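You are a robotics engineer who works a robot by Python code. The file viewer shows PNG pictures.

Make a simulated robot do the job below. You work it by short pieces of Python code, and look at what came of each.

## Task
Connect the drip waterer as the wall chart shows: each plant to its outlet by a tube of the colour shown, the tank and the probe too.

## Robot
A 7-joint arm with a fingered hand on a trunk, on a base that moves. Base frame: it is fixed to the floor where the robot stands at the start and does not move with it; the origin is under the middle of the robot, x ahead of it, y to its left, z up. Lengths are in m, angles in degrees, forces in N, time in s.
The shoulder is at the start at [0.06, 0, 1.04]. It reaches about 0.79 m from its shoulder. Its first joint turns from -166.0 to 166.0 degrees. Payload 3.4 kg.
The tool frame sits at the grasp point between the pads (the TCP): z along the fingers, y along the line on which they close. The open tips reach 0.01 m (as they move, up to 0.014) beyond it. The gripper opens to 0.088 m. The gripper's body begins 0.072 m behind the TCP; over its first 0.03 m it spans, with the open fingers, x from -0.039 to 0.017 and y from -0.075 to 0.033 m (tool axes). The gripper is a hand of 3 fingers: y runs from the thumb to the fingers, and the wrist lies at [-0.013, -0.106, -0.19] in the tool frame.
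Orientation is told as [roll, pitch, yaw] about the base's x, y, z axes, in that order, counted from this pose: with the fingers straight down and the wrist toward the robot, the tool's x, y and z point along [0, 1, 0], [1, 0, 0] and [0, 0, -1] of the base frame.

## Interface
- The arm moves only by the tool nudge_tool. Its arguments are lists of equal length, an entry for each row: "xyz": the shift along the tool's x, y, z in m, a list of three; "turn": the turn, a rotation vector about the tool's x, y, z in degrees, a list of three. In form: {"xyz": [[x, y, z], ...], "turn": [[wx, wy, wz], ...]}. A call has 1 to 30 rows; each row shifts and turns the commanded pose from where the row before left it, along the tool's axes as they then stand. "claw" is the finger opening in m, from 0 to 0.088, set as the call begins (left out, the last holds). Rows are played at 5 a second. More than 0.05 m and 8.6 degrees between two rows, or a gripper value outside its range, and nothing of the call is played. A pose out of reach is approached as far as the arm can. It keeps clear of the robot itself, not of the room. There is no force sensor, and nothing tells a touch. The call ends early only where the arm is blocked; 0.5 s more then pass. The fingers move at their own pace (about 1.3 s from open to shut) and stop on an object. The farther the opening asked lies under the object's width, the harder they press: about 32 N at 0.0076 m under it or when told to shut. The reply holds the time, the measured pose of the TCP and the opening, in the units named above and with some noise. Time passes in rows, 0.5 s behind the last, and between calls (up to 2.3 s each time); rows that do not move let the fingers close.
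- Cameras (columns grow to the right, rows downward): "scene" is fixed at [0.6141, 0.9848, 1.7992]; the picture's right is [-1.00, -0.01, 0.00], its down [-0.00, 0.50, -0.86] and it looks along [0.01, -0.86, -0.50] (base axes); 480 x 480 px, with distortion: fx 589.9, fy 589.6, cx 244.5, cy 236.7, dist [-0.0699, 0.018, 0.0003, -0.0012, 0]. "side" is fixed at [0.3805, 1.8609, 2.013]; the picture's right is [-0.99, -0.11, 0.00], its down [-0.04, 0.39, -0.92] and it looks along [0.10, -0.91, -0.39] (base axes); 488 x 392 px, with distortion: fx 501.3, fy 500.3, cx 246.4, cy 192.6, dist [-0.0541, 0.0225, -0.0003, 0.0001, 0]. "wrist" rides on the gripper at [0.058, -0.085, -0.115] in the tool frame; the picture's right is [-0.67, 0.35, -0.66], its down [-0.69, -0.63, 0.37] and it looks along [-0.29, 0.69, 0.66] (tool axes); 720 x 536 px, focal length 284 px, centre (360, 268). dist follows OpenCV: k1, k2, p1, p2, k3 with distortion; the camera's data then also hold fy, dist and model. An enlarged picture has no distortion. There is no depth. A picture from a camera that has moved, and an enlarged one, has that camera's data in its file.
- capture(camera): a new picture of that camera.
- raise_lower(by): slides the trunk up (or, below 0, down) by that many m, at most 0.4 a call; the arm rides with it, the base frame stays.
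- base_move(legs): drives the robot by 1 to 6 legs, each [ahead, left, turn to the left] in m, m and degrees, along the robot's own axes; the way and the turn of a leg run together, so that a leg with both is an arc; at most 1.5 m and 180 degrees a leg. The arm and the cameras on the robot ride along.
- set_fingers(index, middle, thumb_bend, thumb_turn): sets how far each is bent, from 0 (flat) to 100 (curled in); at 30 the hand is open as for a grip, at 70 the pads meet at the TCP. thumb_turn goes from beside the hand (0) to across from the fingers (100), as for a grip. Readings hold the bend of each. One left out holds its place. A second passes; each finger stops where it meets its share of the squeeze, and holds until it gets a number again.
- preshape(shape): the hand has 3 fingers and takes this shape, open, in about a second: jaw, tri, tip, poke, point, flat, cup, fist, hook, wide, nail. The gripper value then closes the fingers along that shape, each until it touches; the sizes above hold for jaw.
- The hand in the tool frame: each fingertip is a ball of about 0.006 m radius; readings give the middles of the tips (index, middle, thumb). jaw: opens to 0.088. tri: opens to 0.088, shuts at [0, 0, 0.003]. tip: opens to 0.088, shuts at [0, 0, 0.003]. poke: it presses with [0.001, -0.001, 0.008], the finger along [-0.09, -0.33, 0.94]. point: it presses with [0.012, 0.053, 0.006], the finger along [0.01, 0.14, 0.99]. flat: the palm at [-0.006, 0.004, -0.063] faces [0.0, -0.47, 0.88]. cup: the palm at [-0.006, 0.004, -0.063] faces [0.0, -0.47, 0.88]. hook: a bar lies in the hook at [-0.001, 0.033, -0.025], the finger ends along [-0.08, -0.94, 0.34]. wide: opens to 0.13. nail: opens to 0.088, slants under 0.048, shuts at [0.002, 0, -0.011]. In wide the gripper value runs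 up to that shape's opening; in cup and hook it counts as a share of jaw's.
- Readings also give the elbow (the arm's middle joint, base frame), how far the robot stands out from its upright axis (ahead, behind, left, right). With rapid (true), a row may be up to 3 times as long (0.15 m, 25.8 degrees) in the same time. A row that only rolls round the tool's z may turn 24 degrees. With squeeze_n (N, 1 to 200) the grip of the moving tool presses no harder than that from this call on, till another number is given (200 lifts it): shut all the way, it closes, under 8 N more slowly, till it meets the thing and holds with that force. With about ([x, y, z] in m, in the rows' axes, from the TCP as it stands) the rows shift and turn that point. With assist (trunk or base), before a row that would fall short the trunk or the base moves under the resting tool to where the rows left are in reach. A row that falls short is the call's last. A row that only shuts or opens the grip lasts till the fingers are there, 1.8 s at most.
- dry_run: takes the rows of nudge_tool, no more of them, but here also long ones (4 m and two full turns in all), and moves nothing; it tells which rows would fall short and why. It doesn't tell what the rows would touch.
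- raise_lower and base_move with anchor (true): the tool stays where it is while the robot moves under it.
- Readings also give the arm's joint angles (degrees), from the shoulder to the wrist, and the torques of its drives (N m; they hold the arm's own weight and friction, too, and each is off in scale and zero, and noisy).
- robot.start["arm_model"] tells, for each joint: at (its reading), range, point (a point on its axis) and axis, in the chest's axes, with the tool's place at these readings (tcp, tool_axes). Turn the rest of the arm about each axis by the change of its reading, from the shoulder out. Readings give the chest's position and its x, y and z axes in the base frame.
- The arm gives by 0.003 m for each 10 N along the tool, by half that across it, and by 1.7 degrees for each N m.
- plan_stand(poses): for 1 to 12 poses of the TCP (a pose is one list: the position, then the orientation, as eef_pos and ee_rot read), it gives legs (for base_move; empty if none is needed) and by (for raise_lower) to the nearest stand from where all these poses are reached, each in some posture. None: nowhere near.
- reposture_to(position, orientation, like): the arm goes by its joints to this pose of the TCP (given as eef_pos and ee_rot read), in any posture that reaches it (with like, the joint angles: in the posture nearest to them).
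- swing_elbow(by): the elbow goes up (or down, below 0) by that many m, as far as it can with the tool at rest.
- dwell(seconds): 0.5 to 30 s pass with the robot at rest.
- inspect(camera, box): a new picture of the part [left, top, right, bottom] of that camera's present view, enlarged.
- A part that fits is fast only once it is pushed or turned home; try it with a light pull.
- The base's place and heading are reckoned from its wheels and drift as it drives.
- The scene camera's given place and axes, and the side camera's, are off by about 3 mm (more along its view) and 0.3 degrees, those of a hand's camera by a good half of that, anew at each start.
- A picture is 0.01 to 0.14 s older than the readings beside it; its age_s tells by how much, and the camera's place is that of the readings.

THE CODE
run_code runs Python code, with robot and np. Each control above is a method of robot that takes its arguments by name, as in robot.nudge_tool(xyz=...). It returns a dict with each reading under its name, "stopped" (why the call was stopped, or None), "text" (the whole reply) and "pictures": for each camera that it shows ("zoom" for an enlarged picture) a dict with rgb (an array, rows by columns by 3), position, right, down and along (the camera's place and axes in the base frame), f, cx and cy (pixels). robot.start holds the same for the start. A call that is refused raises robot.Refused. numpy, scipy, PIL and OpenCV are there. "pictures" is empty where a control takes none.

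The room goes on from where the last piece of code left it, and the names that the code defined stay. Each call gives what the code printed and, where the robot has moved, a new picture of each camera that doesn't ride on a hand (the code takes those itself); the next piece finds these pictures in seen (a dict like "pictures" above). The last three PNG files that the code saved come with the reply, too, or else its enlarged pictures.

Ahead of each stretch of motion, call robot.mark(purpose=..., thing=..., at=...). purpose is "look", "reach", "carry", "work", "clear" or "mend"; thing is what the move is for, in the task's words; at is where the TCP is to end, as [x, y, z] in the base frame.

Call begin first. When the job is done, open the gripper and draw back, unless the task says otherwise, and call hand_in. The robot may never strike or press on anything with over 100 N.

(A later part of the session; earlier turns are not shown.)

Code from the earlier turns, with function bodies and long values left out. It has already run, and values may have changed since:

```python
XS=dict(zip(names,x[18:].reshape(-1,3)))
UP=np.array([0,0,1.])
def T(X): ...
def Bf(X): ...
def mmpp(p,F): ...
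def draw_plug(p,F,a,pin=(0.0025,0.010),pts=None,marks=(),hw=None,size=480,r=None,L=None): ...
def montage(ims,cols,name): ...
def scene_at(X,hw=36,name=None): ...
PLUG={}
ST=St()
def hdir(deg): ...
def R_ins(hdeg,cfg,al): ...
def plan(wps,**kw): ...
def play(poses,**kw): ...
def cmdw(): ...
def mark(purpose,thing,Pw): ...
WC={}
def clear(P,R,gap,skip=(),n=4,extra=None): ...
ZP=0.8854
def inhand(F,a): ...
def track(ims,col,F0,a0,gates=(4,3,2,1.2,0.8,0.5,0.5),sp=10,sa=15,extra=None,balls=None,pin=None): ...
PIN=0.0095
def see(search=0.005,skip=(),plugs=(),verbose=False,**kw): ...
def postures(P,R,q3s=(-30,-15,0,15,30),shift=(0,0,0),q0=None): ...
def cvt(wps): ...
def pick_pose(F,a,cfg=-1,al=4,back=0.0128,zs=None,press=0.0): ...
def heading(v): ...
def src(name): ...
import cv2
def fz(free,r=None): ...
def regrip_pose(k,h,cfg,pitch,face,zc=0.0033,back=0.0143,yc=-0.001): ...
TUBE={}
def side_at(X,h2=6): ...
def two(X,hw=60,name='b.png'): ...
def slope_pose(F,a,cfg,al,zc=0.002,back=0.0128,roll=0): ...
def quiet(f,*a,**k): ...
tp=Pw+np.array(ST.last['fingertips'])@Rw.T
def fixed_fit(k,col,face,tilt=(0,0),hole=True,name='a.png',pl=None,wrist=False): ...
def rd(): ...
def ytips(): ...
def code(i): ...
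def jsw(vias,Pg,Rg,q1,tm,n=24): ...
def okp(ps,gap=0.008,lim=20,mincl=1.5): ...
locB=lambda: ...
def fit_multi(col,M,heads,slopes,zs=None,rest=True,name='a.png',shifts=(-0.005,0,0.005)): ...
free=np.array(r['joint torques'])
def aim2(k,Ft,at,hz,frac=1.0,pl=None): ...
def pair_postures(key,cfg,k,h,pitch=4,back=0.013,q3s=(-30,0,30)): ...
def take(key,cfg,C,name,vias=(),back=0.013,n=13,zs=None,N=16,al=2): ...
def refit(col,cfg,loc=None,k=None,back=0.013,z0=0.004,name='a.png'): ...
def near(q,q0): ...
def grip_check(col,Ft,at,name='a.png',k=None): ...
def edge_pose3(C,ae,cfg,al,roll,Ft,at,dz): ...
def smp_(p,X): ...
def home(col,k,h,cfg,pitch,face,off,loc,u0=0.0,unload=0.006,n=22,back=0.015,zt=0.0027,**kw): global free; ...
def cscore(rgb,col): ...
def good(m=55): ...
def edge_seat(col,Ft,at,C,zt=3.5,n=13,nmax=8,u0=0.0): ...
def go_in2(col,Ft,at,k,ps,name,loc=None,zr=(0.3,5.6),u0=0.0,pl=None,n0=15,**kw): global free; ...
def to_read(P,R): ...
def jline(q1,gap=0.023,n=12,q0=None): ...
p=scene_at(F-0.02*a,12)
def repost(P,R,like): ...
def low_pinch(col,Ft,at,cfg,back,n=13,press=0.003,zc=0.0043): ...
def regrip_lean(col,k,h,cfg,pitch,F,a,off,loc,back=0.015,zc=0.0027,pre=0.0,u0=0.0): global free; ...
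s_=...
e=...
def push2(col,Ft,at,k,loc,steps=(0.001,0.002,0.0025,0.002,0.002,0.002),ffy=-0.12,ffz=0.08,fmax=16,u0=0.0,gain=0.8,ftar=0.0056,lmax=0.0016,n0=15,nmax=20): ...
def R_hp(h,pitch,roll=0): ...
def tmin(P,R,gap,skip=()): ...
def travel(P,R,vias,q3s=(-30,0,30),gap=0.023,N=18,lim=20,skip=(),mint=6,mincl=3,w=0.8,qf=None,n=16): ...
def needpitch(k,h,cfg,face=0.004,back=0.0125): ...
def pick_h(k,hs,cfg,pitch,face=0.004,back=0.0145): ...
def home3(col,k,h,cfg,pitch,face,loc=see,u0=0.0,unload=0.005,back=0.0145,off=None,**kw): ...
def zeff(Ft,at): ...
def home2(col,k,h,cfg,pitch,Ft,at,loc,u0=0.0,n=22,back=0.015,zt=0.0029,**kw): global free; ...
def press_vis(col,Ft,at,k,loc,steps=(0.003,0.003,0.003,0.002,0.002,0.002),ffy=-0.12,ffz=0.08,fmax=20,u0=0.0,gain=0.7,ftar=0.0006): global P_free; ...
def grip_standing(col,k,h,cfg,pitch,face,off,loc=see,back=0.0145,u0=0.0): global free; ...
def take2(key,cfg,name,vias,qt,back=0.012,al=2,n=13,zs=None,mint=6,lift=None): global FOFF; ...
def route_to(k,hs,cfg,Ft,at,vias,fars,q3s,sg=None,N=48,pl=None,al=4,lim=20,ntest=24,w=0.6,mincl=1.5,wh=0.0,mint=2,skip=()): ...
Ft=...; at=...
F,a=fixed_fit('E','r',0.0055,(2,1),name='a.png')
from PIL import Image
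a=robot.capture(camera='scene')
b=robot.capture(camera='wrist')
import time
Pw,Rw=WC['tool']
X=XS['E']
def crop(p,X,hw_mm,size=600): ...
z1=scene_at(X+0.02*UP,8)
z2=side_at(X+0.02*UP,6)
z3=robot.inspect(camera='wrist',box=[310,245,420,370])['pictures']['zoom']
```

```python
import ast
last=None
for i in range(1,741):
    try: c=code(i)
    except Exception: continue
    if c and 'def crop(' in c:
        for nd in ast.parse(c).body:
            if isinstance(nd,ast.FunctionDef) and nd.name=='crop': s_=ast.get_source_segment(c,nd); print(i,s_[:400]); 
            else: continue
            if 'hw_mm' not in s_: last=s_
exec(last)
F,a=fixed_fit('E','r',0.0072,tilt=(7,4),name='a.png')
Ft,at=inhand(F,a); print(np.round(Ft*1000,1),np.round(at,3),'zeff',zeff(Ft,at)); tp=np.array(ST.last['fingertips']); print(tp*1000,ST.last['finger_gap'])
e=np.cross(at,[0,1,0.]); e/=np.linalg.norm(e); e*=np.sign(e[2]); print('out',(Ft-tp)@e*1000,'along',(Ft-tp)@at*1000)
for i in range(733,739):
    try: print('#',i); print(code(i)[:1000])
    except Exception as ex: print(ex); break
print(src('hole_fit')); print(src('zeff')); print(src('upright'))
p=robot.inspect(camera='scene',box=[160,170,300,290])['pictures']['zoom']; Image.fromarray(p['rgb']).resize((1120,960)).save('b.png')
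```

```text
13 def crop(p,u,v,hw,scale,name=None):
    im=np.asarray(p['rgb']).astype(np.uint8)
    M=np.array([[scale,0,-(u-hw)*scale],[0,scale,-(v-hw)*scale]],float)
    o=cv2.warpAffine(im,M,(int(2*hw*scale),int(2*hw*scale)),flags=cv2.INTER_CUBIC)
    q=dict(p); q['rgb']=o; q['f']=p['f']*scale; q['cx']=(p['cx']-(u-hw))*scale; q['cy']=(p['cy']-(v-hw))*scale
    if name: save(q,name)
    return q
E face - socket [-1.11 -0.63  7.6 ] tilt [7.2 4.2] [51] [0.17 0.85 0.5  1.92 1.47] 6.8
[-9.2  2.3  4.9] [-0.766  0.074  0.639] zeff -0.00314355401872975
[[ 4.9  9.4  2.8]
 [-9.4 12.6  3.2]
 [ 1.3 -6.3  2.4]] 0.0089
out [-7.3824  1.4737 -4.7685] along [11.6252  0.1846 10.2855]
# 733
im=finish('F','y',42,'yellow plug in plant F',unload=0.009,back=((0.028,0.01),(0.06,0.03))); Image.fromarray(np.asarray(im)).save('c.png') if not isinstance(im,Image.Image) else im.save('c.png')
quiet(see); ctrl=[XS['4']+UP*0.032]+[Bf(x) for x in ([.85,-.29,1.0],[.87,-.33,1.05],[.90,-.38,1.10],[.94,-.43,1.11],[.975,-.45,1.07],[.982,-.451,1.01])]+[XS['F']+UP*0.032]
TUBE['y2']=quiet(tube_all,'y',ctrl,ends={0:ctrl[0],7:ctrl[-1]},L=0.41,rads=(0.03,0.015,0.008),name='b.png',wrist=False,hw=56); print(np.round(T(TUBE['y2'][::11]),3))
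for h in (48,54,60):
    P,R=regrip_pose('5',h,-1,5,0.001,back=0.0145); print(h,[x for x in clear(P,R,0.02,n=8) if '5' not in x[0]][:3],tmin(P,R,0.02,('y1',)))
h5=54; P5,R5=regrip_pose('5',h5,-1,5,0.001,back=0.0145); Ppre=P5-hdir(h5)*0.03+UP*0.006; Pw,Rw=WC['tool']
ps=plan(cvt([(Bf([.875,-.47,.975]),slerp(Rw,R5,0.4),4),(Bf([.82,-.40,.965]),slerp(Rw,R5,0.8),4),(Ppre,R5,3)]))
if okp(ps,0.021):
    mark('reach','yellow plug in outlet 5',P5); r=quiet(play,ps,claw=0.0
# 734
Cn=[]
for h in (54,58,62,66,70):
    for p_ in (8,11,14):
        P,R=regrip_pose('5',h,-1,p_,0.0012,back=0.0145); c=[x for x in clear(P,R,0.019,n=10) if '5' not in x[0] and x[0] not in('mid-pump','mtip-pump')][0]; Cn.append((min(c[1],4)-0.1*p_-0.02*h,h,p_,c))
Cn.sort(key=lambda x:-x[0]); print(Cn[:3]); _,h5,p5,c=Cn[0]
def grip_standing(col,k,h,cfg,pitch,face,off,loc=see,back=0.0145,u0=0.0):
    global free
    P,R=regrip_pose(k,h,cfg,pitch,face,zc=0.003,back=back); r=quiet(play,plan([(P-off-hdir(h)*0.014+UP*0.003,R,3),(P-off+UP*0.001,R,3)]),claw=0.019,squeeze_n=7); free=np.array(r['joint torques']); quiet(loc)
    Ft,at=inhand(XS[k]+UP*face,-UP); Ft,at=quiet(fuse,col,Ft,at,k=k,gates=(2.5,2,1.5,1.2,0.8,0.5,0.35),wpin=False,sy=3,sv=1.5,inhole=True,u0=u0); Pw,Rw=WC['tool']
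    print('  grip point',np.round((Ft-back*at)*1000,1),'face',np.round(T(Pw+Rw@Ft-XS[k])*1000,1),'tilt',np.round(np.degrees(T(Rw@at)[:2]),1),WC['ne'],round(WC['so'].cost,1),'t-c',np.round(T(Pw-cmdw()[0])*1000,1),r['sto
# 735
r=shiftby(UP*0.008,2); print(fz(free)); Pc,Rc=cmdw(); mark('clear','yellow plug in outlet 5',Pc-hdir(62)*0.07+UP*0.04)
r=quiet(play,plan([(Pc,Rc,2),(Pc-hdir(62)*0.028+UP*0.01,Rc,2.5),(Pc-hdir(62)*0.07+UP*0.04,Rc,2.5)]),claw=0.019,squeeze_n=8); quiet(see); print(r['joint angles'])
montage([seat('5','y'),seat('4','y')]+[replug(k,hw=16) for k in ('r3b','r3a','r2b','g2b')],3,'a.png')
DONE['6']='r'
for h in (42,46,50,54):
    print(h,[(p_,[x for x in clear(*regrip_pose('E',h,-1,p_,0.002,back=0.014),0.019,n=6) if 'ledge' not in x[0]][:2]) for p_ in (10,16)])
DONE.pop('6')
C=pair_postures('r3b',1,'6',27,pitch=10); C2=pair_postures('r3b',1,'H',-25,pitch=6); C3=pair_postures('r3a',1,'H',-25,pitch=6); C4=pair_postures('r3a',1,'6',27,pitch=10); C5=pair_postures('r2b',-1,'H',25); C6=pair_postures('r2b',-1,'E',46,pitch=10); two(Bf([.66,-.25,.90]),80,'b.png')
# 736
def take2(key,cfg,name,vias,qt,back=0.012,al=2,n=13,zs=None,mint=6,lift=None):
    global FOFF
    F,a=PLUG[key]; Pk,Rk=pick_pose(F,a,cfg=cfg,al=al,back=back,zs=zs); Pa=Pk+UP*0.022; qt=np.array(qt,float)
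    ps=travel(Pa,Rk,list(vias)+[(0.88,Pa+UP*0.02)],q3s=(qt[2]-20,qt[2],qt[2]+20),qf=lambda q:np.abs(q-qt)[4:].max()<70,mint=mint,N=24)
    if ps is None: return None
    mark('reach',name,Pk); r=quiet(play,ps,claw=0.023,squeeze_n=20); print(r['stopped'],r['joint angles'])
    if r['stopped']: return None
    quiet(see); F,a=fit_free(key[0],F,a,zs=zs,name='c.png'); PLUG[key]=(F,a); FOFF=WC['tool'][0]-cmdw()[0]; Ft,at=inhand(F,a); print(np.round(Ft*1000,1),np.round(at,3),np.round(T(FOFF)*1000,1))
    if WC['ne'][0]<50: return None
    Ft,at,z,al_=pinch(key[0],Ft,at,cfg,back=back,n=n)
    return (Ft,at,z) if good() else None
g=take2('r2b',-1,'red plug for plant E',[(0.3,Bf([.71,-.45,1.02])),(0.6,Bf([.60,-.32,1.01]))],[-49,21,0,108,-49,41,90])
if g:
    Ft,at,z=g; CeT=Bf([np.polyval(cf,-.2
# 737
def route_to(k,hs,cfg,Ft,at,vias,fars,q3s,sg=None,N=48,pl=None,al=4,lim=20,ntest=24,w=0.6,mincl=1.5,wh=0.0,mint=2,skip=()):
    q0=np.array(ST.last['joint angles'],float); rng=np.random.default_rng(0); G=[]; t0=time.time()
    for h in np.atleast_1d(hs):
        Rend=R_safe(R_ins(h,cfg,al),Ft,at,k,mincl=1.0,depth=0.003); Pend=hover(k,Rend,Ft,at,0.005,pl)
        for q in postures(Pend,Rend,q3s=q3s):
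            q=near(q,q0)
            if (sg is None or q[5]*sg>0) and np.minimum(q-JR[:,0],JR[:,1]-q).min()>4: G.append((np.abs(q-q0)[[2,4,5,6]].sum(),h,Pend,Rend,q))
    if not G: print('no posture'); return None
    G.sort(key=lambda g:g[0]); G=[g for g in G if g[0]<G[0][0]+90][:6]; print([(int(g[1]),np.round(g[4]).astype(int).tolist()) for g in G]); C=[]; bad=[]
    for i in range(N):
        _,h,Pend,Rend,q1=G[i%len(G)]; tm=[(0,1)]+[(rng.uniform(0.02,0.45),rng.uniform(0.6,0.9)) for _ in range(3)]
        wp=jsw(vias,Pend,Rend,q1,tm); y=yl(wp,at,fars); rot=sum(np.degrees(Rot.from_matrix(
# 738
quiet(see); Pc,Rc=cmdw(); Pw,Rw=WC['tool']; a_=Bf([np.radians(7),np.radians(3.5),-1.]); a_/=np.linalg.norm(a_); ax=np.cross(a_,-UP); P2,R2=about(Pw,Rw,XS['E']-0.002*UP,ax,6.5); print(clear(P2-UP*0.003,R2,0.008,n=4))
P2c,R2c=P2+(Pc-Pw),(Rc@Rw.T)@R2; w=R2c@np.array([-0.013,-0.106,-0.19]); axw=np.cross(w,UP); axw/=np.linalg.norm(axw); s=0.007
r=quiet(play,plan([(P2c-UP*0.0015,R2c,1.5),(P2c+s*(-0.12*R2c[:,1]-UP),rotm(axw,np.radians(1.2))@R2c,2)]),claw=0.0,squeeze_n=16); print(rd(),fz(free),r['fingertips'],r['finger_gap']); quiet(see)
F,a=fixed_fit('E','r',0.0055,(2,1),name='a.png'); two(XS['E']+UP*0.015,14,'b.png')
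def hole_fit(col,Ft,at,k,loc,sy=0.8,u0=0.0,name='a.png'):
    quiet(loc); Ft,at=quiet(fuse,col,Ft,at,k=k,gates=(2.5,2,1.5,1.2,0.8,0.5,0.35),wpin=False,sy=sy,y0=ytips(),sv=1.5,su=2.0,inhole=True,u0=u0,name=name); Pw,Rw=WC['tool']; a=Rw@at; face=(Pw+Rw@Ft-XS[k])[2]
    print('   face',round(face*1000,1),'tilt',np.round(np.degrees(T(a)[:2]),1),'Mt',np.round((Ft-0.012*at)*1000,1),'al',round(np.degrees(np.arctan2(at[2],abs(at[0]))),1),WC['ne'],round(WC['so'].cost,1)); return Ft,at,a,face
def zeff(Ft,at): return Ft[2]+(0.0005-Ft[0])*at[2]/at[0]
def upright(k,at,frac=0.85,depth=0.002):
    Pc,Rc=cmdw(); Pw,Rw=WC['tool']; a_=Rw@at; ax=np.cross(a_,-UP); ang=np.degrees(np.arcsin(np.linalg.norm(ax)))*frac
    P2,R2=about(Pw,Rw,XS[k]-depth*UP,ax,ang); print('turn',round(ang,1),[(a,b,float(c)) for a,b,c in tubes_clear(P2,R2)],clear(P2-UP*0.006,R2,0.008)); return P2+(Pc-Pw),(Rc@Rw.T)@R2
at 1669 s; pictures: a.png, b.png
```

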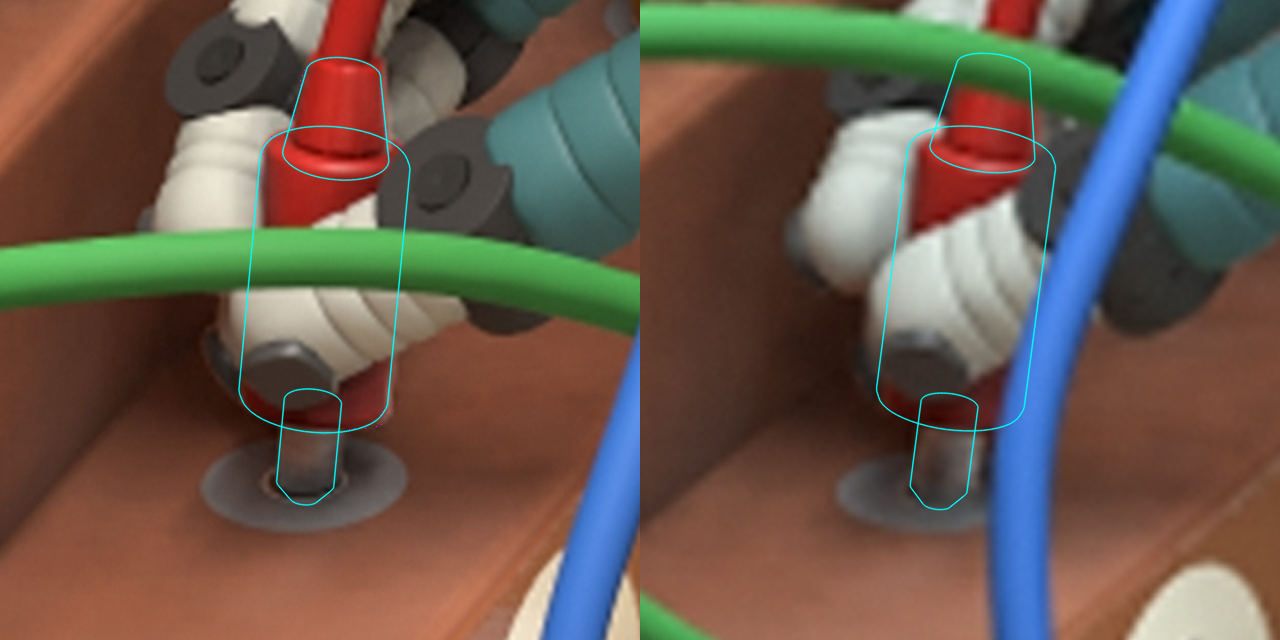

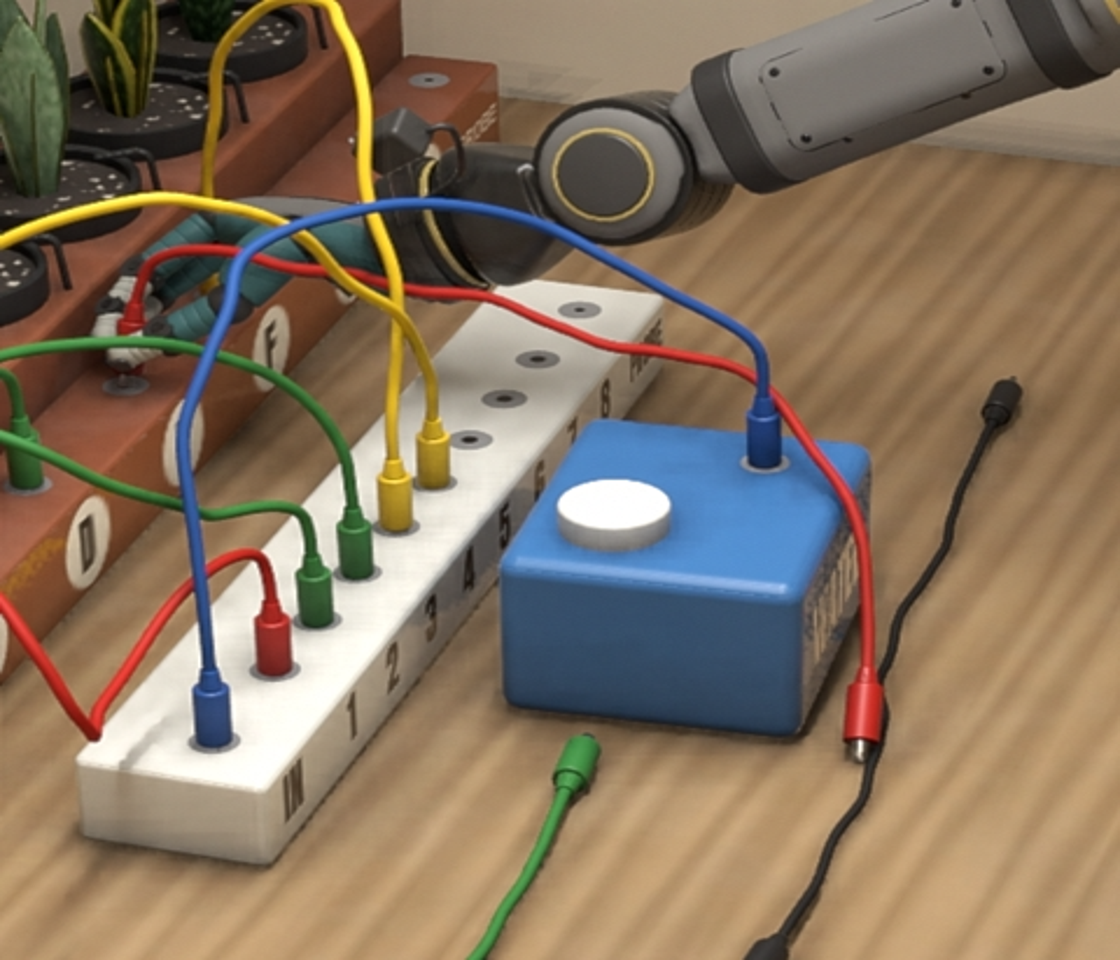

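```python
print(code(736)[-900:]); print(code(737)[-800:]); print(src('jsw')); print(src('pinch')); print(src('flat_pose'))
Pw,Rw=WC['tool']; Pc,Rc=cmdw(); FOFF=Pw-Pc
Fl=Bf([.86,-.675,ZP]); Pk,Rk=pick_pose(Fl,hdir(-82),cfg=-1,al=2,back=0.012); Pl=Pk+UP*0.007; print(T(Pl),clear(Pl,Rk,0.023,n=4))
for hh,p_,X_ in ((45,32,[.945,-.39,.975]),(50,38,[.91,-.44,.985]),(60,50,[.89,-.52,.985])): print(tmin(Bf(X_),R_ins(hh,-1,p_),0.008),clear(Bf(X_),R_ins(hh,-1,p_),0.008,n=2))
print(tmin(Pw,Rw,0.008)); print([np.round(q).astype(int).tolist() for q in postures(Pl,Rk,q3s=(-20,0,20))]); print(np.round(T(TUBE['y2'][::8]),3))
```

```text
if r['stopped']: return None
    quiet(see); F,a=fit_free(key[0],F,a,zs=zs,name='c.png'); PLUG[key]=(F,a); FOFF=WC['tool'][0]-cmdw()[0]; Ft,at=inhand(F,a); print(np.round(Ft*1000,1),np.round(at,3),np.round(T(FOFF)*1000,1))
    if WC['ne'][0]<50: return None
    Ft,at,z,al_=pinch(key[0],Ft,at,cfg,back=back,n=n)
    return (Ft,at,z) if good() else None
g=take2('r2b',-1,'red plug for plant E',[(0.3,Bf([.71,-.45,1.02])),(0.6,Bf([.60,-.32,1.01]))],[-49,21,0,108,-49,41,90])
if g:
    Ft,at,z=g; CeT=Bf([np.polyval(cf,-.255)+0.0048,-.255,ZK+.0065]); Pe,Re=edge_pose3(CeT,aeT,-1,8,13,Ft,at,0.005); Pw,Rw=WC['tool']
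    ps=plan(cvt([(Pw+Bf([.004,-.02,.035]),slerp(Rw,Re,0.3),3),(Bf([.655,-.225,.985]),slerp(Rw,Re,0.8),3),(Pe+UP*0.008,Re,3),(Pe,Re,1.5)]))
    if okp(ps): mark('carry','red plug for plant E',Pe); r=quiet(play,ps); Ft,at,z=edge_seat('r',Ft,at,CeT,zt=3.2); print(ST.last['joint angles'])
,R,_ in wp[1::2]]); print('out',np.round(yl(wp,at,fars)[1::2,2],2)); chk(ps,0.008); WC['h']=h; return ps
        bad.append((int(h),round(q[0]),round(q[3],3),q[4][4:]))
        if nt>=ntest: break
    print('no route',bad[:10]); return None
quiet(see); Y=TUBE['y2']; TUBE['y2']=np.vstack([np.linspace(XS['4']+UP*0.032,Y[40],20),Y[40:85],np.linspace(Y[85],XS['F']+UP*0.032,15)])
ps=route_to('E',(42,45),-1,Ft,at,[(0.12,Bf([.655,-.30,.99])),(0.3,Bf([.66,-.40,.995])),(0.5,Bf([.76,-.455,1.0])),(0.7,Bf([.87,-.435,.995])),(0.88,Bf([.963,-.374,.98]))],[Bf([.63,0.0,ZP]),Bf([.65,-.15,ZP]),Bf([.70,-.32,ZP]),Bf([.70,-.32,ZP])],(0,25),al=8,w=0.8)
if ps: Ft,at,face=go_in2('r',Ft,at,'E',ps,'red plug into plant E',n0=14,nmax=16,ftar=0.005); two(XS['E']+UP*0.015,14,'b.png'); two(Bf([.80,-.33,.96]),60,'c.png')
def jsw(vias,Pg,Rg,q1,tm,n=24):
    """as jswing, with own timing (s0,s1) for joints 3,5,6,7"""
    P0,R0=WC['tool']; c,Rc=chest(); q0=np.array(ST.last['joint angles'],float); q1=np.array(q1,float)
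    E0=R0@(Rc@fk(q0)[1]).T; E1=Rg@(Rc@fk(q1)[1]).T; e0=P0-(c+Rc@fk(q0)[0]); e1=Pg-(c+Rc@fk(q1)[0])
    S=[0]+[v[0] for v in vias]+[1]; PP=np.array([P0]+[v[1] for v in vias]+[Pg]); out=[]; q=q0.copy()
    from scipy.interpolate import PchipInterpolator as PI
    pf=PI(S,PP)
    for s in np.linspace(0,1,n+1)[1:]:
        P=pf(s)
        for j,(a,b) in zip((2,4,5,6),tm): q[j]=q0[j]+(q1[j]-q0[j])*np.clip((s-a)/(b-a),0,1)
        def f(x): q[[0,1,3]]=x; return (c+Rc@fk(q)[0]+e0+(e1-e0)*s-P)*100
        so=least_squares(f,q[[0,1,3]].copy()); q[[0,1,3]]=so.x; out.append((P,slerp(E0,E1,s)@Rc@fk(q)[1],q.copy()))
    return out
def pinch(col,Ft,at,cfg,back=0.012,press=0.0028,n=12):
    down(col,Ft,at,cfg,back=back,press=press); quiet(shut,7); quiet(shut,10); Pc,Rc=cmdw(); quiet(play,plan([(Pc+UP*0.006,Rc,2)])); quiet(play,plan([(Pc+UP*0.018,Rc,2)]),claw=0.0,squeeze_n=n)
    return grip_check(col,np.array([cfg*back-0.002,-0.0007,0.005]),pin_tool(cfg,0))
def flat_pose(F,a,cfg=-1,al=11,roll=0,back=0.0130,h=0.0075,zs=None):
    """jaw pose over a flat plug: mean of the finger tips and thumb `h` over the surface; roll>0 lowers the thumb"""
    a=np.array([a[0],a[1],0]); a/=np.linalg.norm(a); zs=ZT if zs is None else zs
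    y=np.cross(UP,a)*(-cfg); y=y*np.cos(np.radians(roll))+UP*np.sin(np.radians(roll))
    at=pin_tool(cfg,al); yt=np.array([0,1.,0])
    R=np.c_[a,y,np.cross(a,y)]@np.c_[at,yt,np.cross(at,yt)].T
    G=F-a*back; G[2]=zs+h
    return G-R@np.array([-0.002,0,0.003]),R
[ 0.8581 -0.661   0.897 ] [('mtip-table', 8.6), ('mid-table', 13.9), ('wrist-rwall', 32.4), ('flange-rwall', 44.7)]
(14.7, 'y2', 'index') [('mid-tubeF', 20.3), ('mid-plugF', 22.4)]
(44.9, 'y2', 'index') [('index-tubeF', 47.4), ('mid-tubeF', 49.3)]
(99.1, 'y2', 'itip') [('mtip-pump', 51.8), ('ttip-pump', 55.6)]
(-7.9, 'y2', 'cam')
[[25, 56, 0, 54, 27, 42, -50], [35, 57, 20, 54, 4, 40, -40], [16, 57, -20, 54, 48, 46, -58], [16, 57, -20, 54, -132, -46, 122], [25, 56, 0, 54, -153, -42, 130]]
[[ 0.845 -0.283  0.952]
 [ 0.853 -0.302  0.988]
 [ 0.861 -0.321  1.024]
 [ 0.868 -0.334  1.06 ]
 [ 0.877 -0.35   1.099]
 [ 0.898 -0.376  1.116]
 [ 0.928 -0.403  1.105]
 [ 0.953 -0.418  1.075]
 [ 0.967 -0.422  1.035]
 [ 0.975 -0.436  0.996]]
at 1669 s; pictures: none, as the robot has not moved
```

```python
q1=[25,56,0,54,27,42,-50]
wp=jsw([(0.07,Pw+UP*0.017-hdir(45)*0.002),(0.18,Bf([.957,-.380,.98])),(0.35,Bf([.91,-.44,.99])),(0.58,Bf([.885,-.55,.98])),(0.82,Bf([.862,-.65,.935]))],Pl,Rk,q1,[(0,1),(0.2,0.85),(0.2,0.85),(0.22,0.85)],n=28)
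print([tmin(P,R,0.008)[0] for P,R,_ in wp[:12]],min(clear(P,R,0.008,n=1)[0][::-1] for P,R,_ in wp))
ps=plan(cvt([(P,R,0.8) for P,R,_ in wp]))
if okp(ps,0.008):
    mark('mend','red plug for plant E',Pl); r=quiet(play,ps,claw=0.0,squeeze_n=11); print(r['stopped'],r['joint angles'],r['finger_gap'],rd(),r['fingertips'])
    two(Bf([.855,-.66,.895]),25,'a.png'); p=robot.inspect(camera='scene',box=[160,150,320,290])['pictures']['zoom']; Image.fromarray(p['rgb']).resize((1120,980)).save('b.png')
```

```text
[-8.9, -7.5, -2.1, 7.2, 8.4, 9.4, 16.3, 24.7, 34.6, 45.0, 55.7, 66.4] (6.7, 'index-box')
qcost (np.float64(7.1357096223500704), np.float64(323.8921502475607), np.float64(0.05749258254018036), 7.883417705658982e-05, [39, 61, 30, 52, -9, 41, -34])
sim (24, [('index-box', 4.2), ('mtip-ledge', 4.9), ('index-pots', 5.2), ('mid-box', 5.5), ('mtip-table', 5.7)], [39, 61, 30, 52, -9, 41, -34], 0.0001)
tubes {'g3': ('cam', 104.2), 'y1': ('flange', 43.2), 'g1': ('ttip', 75.9), 'b1': ('wrist', 82.5), 'y2': ('cam', -8.8)}
None [39.1, 58.9, 28.6, 54.5, -6.9, 39.1, -34.8] 0.0 [ 0.8575 -0.6606  0.8919] [[0.0061, 0.0004, 0.0025], [-0.0102, 0.0011, 0.003], [-0.002, 0.0019, 0.0018]]
at 1675 s; pictures: scene, side, a.png, b.png
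```

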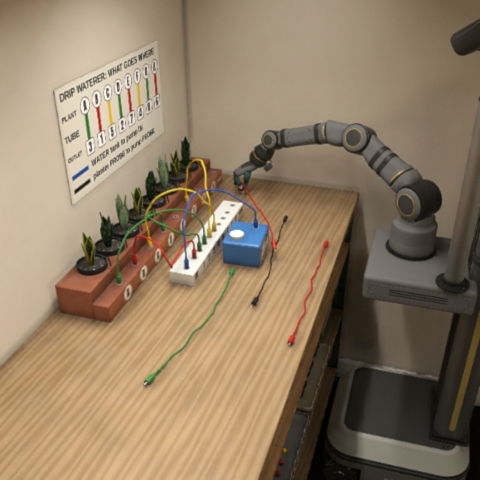

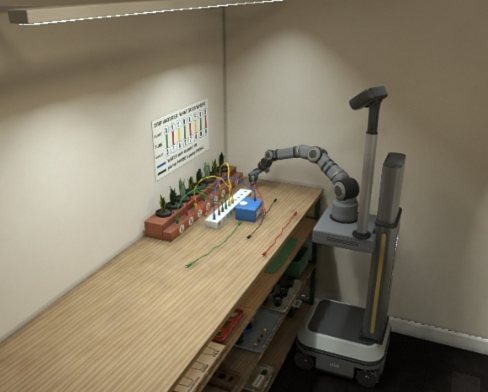

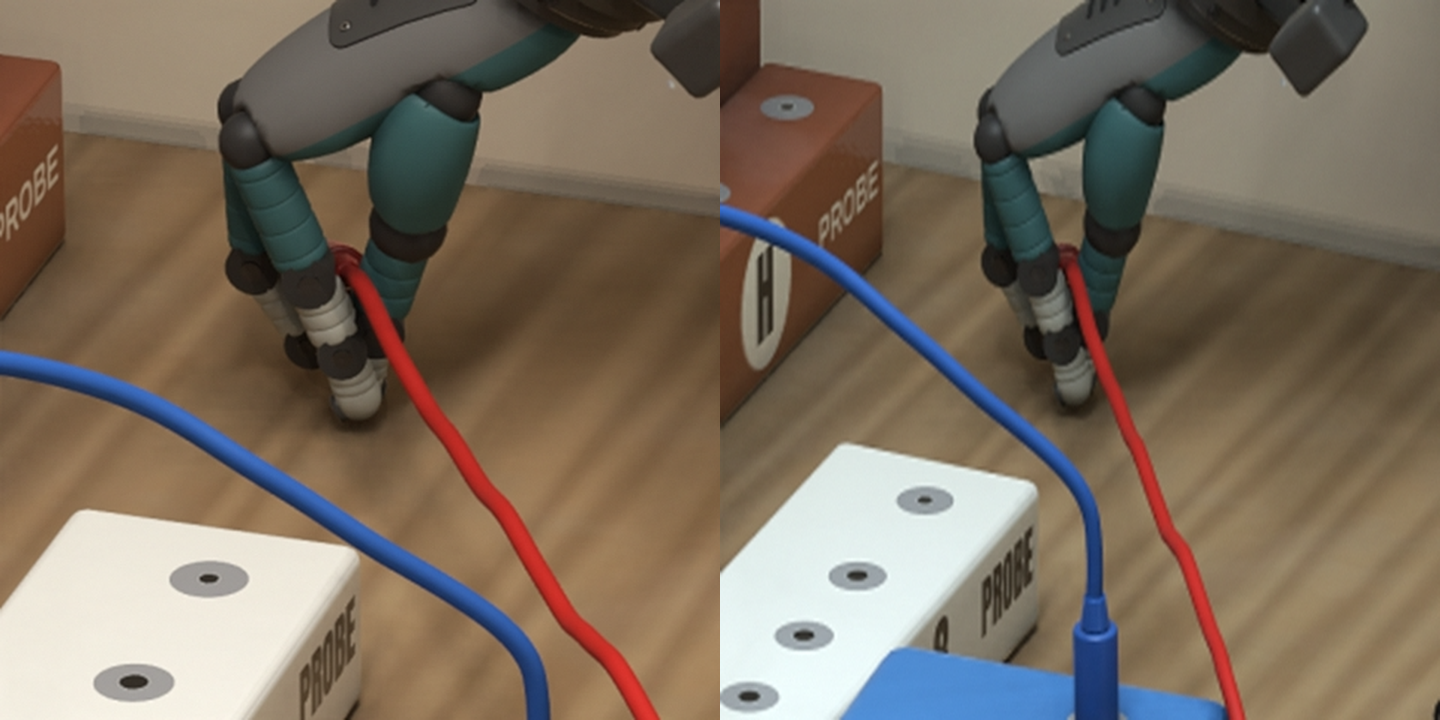

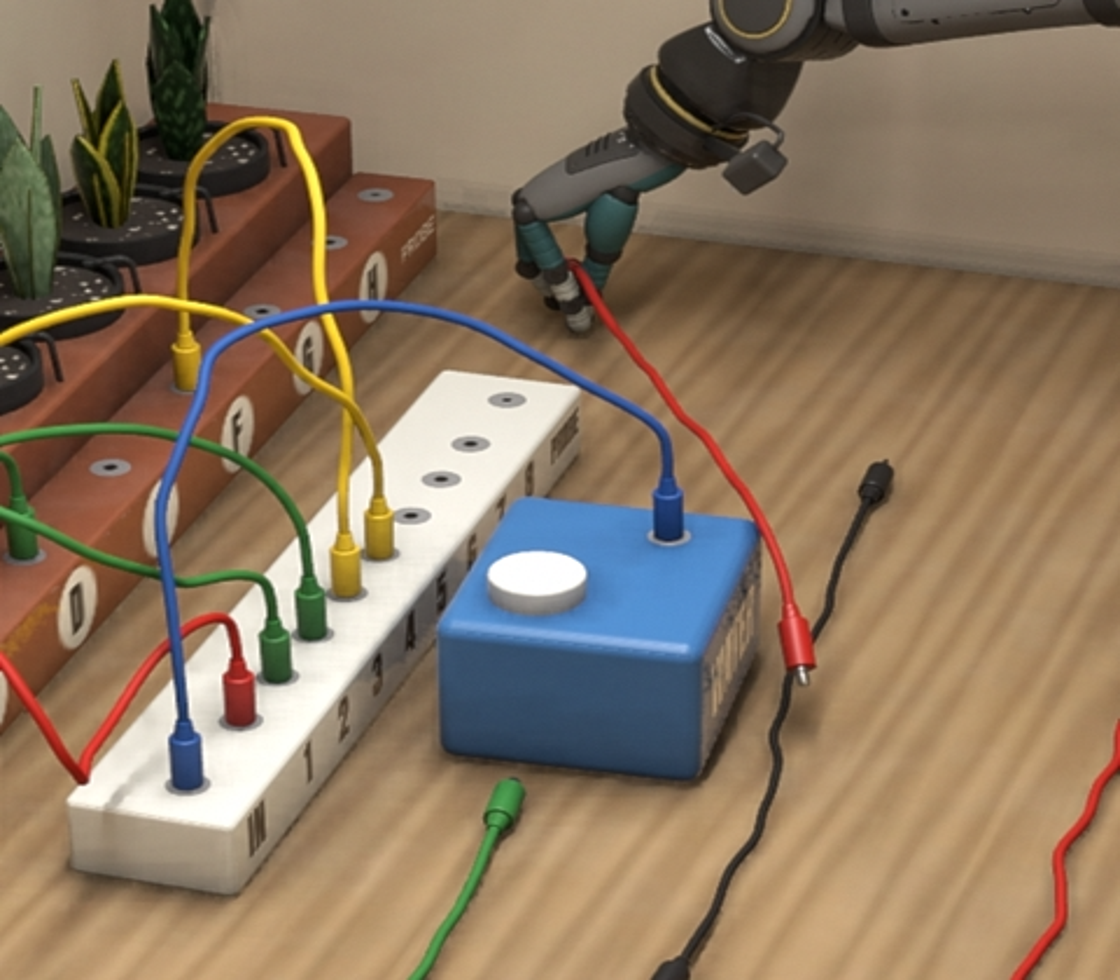

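```python
Pc,Rc=cmdw(); mark('clear','red tube',Pc+UP*0.05)
r=quiet(play,plan([(Pc,Rc,4)]),claw=0.04,squeeze_n=8); quiet(see)
two(Bf([.85,-.64,.89]),30,'a.png'); two(Bf([.66,-.29,.92]),30,'b.png'); Image.fromarray(robot.capture(camera='wrist')['pictures']['wrist']['rgb']).save('c.png')
for n in ['air_pinch','slope_pose','locate','replug','fit_multi','fit_free']: print(src(n))
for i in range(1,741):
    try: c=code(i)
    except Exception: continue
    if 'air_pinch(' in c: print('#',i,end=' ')
for h in (45,52,60): print(h,[x for x in clear(*regrip_pose('7',h,-1,8,0.002,back=0.014),0.019,n=6)][:3])
```

```text
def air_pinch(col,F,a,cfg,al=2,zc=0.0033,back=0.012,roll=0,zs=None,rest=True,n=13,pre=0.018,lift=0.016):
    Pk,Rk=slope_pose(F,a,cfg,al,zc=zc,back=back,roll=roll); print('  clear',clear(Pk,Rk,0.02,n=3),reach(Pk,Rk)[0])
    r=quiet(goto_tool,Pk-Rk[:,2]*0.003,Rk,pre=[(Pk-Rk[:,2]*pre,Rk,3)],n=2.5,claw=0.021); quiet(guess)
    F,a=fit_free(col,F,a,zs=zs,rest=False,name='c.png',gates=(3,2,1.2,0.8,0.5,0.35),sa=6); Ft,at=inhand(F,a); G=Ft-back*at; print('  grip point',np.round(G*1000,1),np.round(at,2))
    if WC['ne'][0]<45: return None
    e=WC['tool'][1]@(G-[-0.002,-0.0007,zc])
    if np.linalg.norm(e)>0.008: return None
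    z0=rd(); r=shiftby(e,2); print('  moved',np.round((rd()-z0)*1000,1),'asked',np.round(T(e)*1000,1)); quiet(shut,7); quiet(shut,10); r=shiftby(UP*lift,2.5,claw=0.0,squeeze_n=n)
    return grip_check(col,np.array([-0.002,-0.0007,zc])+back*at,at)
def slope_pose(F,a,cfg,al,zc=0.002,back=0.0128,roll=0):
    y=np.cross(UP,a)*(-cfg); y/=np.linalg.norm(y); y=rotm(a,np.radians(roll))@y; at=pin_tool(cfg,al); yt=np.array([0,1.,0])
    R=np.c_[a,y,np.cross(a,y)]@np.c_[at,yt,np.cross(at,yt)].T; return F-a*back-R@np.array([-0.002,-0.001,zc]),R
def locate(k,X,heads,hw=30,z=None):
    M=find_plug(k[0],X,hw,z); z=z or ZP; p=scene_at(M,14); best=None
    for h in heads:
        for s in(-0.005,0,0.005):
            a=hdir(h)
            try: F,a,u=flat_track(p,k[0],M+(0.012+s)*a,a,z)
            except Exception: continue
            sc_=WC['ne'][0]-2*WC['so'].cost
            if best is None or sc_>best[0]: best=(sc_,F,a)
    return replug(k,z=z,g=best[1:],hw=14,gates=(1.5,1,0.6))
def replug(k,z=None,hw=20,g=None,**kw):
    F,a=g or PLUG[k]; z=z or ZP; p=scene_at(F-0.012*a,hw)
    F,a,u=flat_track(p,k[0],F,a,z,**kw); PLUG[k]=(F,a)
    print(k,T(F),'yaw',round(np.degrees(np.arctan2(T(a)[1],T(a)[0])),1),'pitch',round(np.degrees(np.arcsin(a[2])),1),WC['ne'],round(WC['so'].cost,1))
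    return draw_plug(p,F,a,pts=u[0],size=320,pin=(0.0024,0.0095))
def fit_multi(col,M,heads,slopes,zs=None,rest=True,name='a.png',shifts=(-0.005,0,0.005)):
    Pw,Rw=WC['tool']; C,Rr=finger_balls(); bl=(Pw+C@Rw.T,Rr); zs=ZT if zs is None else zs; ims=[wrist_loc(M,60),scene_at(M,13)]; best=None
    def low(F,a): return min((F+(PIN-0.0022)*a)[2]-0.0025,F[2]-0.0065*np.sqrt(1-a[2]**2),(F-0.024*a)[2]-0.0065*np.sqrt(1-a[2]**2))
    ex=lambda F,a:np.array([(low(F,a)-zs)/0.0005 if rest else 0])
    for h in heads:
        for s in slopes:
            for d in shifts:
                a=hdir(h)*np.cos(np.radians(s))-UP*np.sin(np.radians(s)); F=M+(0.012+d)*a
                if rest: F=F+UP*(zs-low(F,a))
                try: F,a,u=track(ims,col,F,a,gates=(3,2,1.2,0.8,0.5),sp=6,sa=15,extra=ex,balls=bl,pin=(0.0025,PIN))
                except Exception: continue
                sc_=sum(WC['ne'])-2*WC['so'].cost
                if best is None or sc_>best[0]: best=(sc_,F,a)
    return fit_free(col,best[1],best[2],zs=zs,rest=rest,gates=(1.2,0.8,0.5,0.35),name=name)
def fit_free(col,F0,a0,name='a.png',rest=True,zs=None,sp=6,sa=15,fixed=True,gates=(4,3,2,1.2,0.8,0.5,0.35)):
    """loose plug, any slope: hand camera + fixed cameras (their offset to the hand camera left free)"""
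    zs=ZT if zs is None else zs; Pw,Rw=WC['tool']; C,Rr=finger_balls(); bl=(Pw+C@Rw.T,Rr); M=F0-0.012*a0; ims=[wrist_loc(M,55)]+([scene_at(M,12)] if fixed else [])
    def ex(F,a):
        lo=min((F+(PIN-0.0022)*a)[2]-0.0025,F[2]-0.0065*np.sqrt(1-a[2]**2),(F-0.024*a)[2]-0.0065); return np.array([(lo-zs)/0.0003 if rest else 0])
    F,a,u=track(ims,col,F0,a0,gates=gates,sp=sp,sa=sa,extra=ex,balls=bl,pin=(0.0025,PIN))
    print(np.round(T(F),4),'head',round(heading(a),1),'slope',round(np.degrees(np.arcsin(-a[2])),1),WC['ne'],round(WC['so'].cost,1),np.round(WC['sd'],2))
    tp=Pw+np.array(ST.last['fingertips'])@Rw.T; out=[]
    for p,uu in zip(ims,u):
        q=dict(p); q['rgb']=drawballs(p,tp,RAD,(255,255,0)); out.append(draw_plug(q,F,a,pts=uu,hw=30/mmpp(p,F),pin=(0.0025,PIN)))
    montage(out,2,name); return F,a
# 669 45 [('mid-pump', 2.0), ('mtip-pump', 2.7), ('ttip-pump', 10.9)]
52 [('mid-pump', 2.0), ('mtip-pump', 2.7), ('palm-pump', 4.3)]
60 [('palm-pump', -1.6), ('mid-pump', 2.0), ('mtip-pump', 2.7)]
at 1678 s; pictures: scene, side, a.png, b.png, c.png
```

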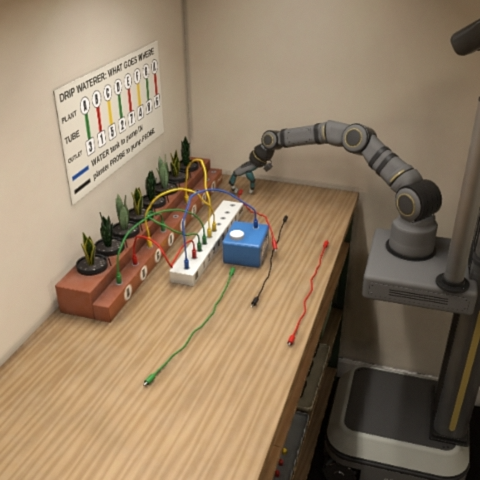

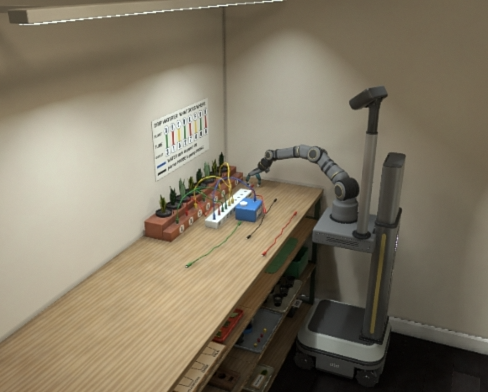

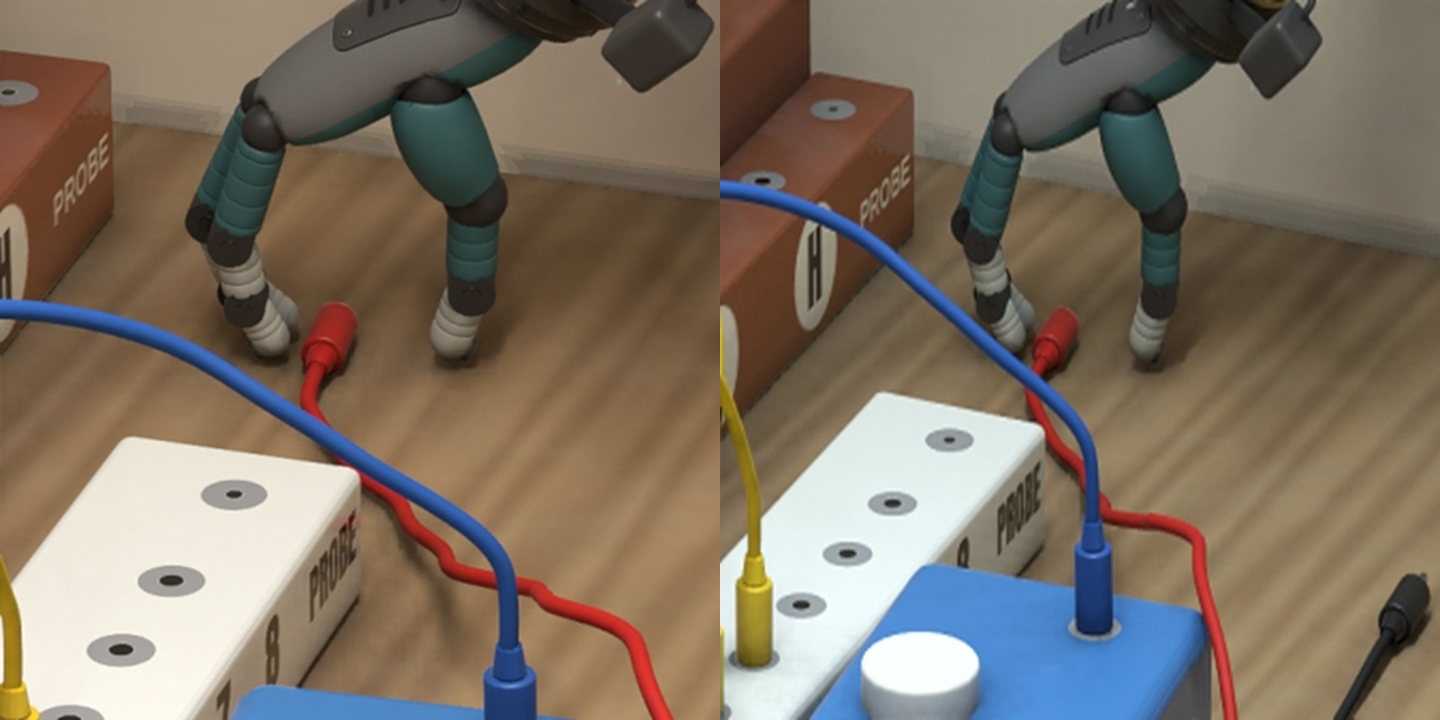

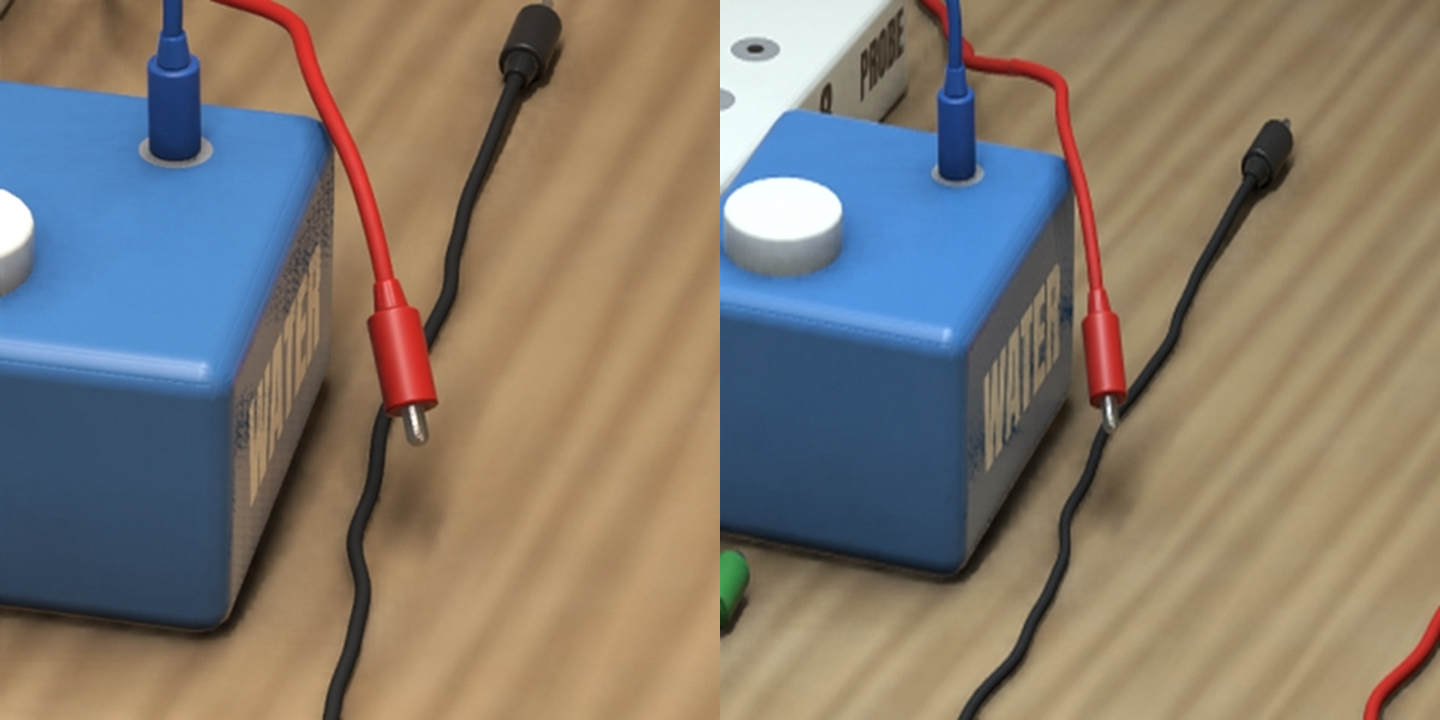

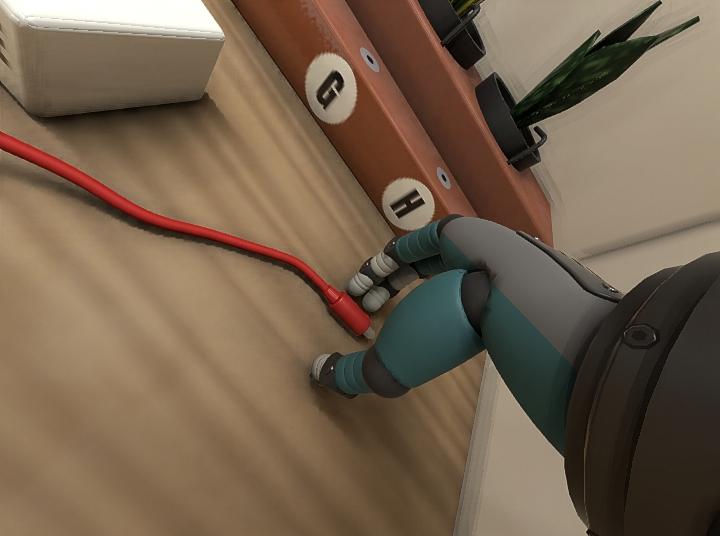

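```python
F,a=fit_multi('r',Bf([.872,-.662,ZP]),(-95,-85),(0,),name='c.png'); PLUG['r2b']=(F,a)
M0=Bf([.652,-.29,.925]); ims=[scene_at(M0,14),side_at(M0,9)]; best=None
def redc(p):
    im=np.asarray(p['rgb']).astype(float); m=((im[...,0]>1.9*im[...,1])&(im[...,0]>90)).astype(np.uint8); dt=cv2.distanceTransform(m,cv2.DIST_L2,5); v,u=np.nonzero(dt>0.85*dt.max()); return u.mean(),v.mean()
def ray_(p,u,v):
    d=np.array(p['along'])+np.array(p['right'])*(u-p['cx'])/p['f']+np.array(p['down'])*(v-p['cy'])/p['f']; return np.array(p['position']),d/np.linalg.norm(d)
A_=np.zeros((3,3)); b_=np.zeros(3)
for p in ims: o,d=ray_(p,*redc(p)); Mx=np.eye(3)-np.outer(d,d); A_+=Mx; b_+=Mx@o
M0=np.linalg.solve(A_,b_); print(T(M0))
for sl in (40,50,60):
    a=hdir(108)*np.cos(np.radians(sl))-UP*np.sin(np.radians(sl))
    F,a,u=track(ims,'r',M0+0.012*a,a,gates=(3,2,1.2,0.8,0.5),sp=6,sa=15,pin=(0.0025,PIN)); s_=sum(WC['ne'])-2*WC['so'].cost; print(T(F),heading(a),np.degrees(np.arcsin(-a[2])),WC['ne'],WC['so'].cost,np.round(WC['sd'],1))
    if best is None or s_>best[0]: best=(s_,F,a,u)
_,F,a,u=best; PLUG['r2a']=(F,a); montage([draw_plug(p,F,a,pts=u[i],hw=28/mmpp(p,F),size=500,pin=(0.0025,PIN)) for i,p in enumerate(ims)],2,'a.png')
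for roll in (-90,-75,-60,-45,-30,-15,0,15,30,45,60):
    P,R=slope_pose(F,a,-1,6,zc=0.003,back=0.012,roll=roll); qs=postures(P,R,q3s=(-20,0,20))
    print(roll,'z',np.round(T(R[:,2]),2),clear(P,R,0.021,n=2),tmin(P,R,0.021),[np.round(q).astype(int).tolist() for q in qs[:2]])
```

```text
[ 0.868  -0.6725  0.8855] head -82.5 slope 0.8 [193, 110] 18.1 [0.06 0.11 0.1  0.3  0.37]
[ 0.6453 -0.2808  0.9251]
[ 0.6438 -0.278   0.9154] 118.25683574848398 34.537046199817794 [179, 151] 33.1751881535237 [0.  0.6 0.3 0.9 0.2]
[ 0.6438 -0.278   0.9154] 118.29384452877277 34.67564446924844 [179, 152] 33.767394659118224 [0.  0.6 0.3 0.9 0.2]
[ 0.6458 -0.2863  0.9099] 149.41367420116612 73.24542173926335 [184, 162] 39.664792665528836 [0.  0.6 0.4 1.1 0.4]
-90 z [ 0.48  0.87 -0.1 ] [('mid-tank', -1.8), ('index-tank', -1.2)] (70.7, 'b1', 'index') []
-75 z [ 0.68  0.72 -0.17] [('itip-tank', 2.9), ('index-tank', 4.4)] (73.4, 'b1', 'index') []
-60 z [ 0.82  0.51 -0.24] [('itip-tank', 6.4), ('index-tank', 10.1)] (75.8, 'b1', 'itip') [[-42, 19, 0, 147, -126, 61, -99], [-22, 20, 20, 147, -128, 66, -103]]
-45 z [ 0.91  0.28 -0.3 ] [('itip-tank', 10.5), ('mtip-tank', 15.2)] (77.7, 'b1', 'itip') [[-50, 23, 0, 137, -99, 64, -113], [-30, 24, 20, 137, -103, 71, -114]]
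-30 z [ 0.94  0.02 -0.35] [('itip-tank', 15.0), ('ttip-tank', 15.2)] (80.0, 'b1', 'itip') [[-34, 30, 20, 124, -85, 80, -123], [-53, 29, 0, 124, -79, 72, -124]]
-15 z [ 0.9  -0.23 -0.38] [('ttip-tank', 11.3), ('thumb-tank', 16.9)] (82.4, 'b1', 'itip') [[-53, 37, 0, 110, -65, 82, -132], [-36, 39, 20, 110, -73, 91, -129]]
0 z [ 0.79 -0.47 -0.39] [('ttip-tank', 7.6), ('thumb-tank', 11.5)] (84.9, 'b1', 'itip') [[-52, 46, 0, 93, -55, 95, -138], [-36, 48, 20, 93, -65, 104, -133]]
15 z [ 0.63 -0.67 -0.38] [('ttip-tank', 4.6), ('thumb-tank', 6.2)] (82.9, 'b1', 'ttip') [[-49, 57, 0, 75, -48, 109, -142], [-62, 58, -20, 75, -36, 103, -149]]
30 z [ 0.43 -0.83 -0.35] [('thumb-tank', 0.7), ('ttip-tank', 2.3)] (81.1, 'b1', 'ttip') []
45 z [ 0.2  -0.93 -0.3 ] [('thumb-tank', -6.3), ('ttip-tank', 0.9)] (79.2, 'b1', 'thumb') []
60 z [-0.05 -0.97 -0.24] [('thumb-tank', -17.2), ('palm-tank', -2.0)] (42.3, 'b1', 'wrist') []
at 1678 s; pictures: c.png, a.png
```

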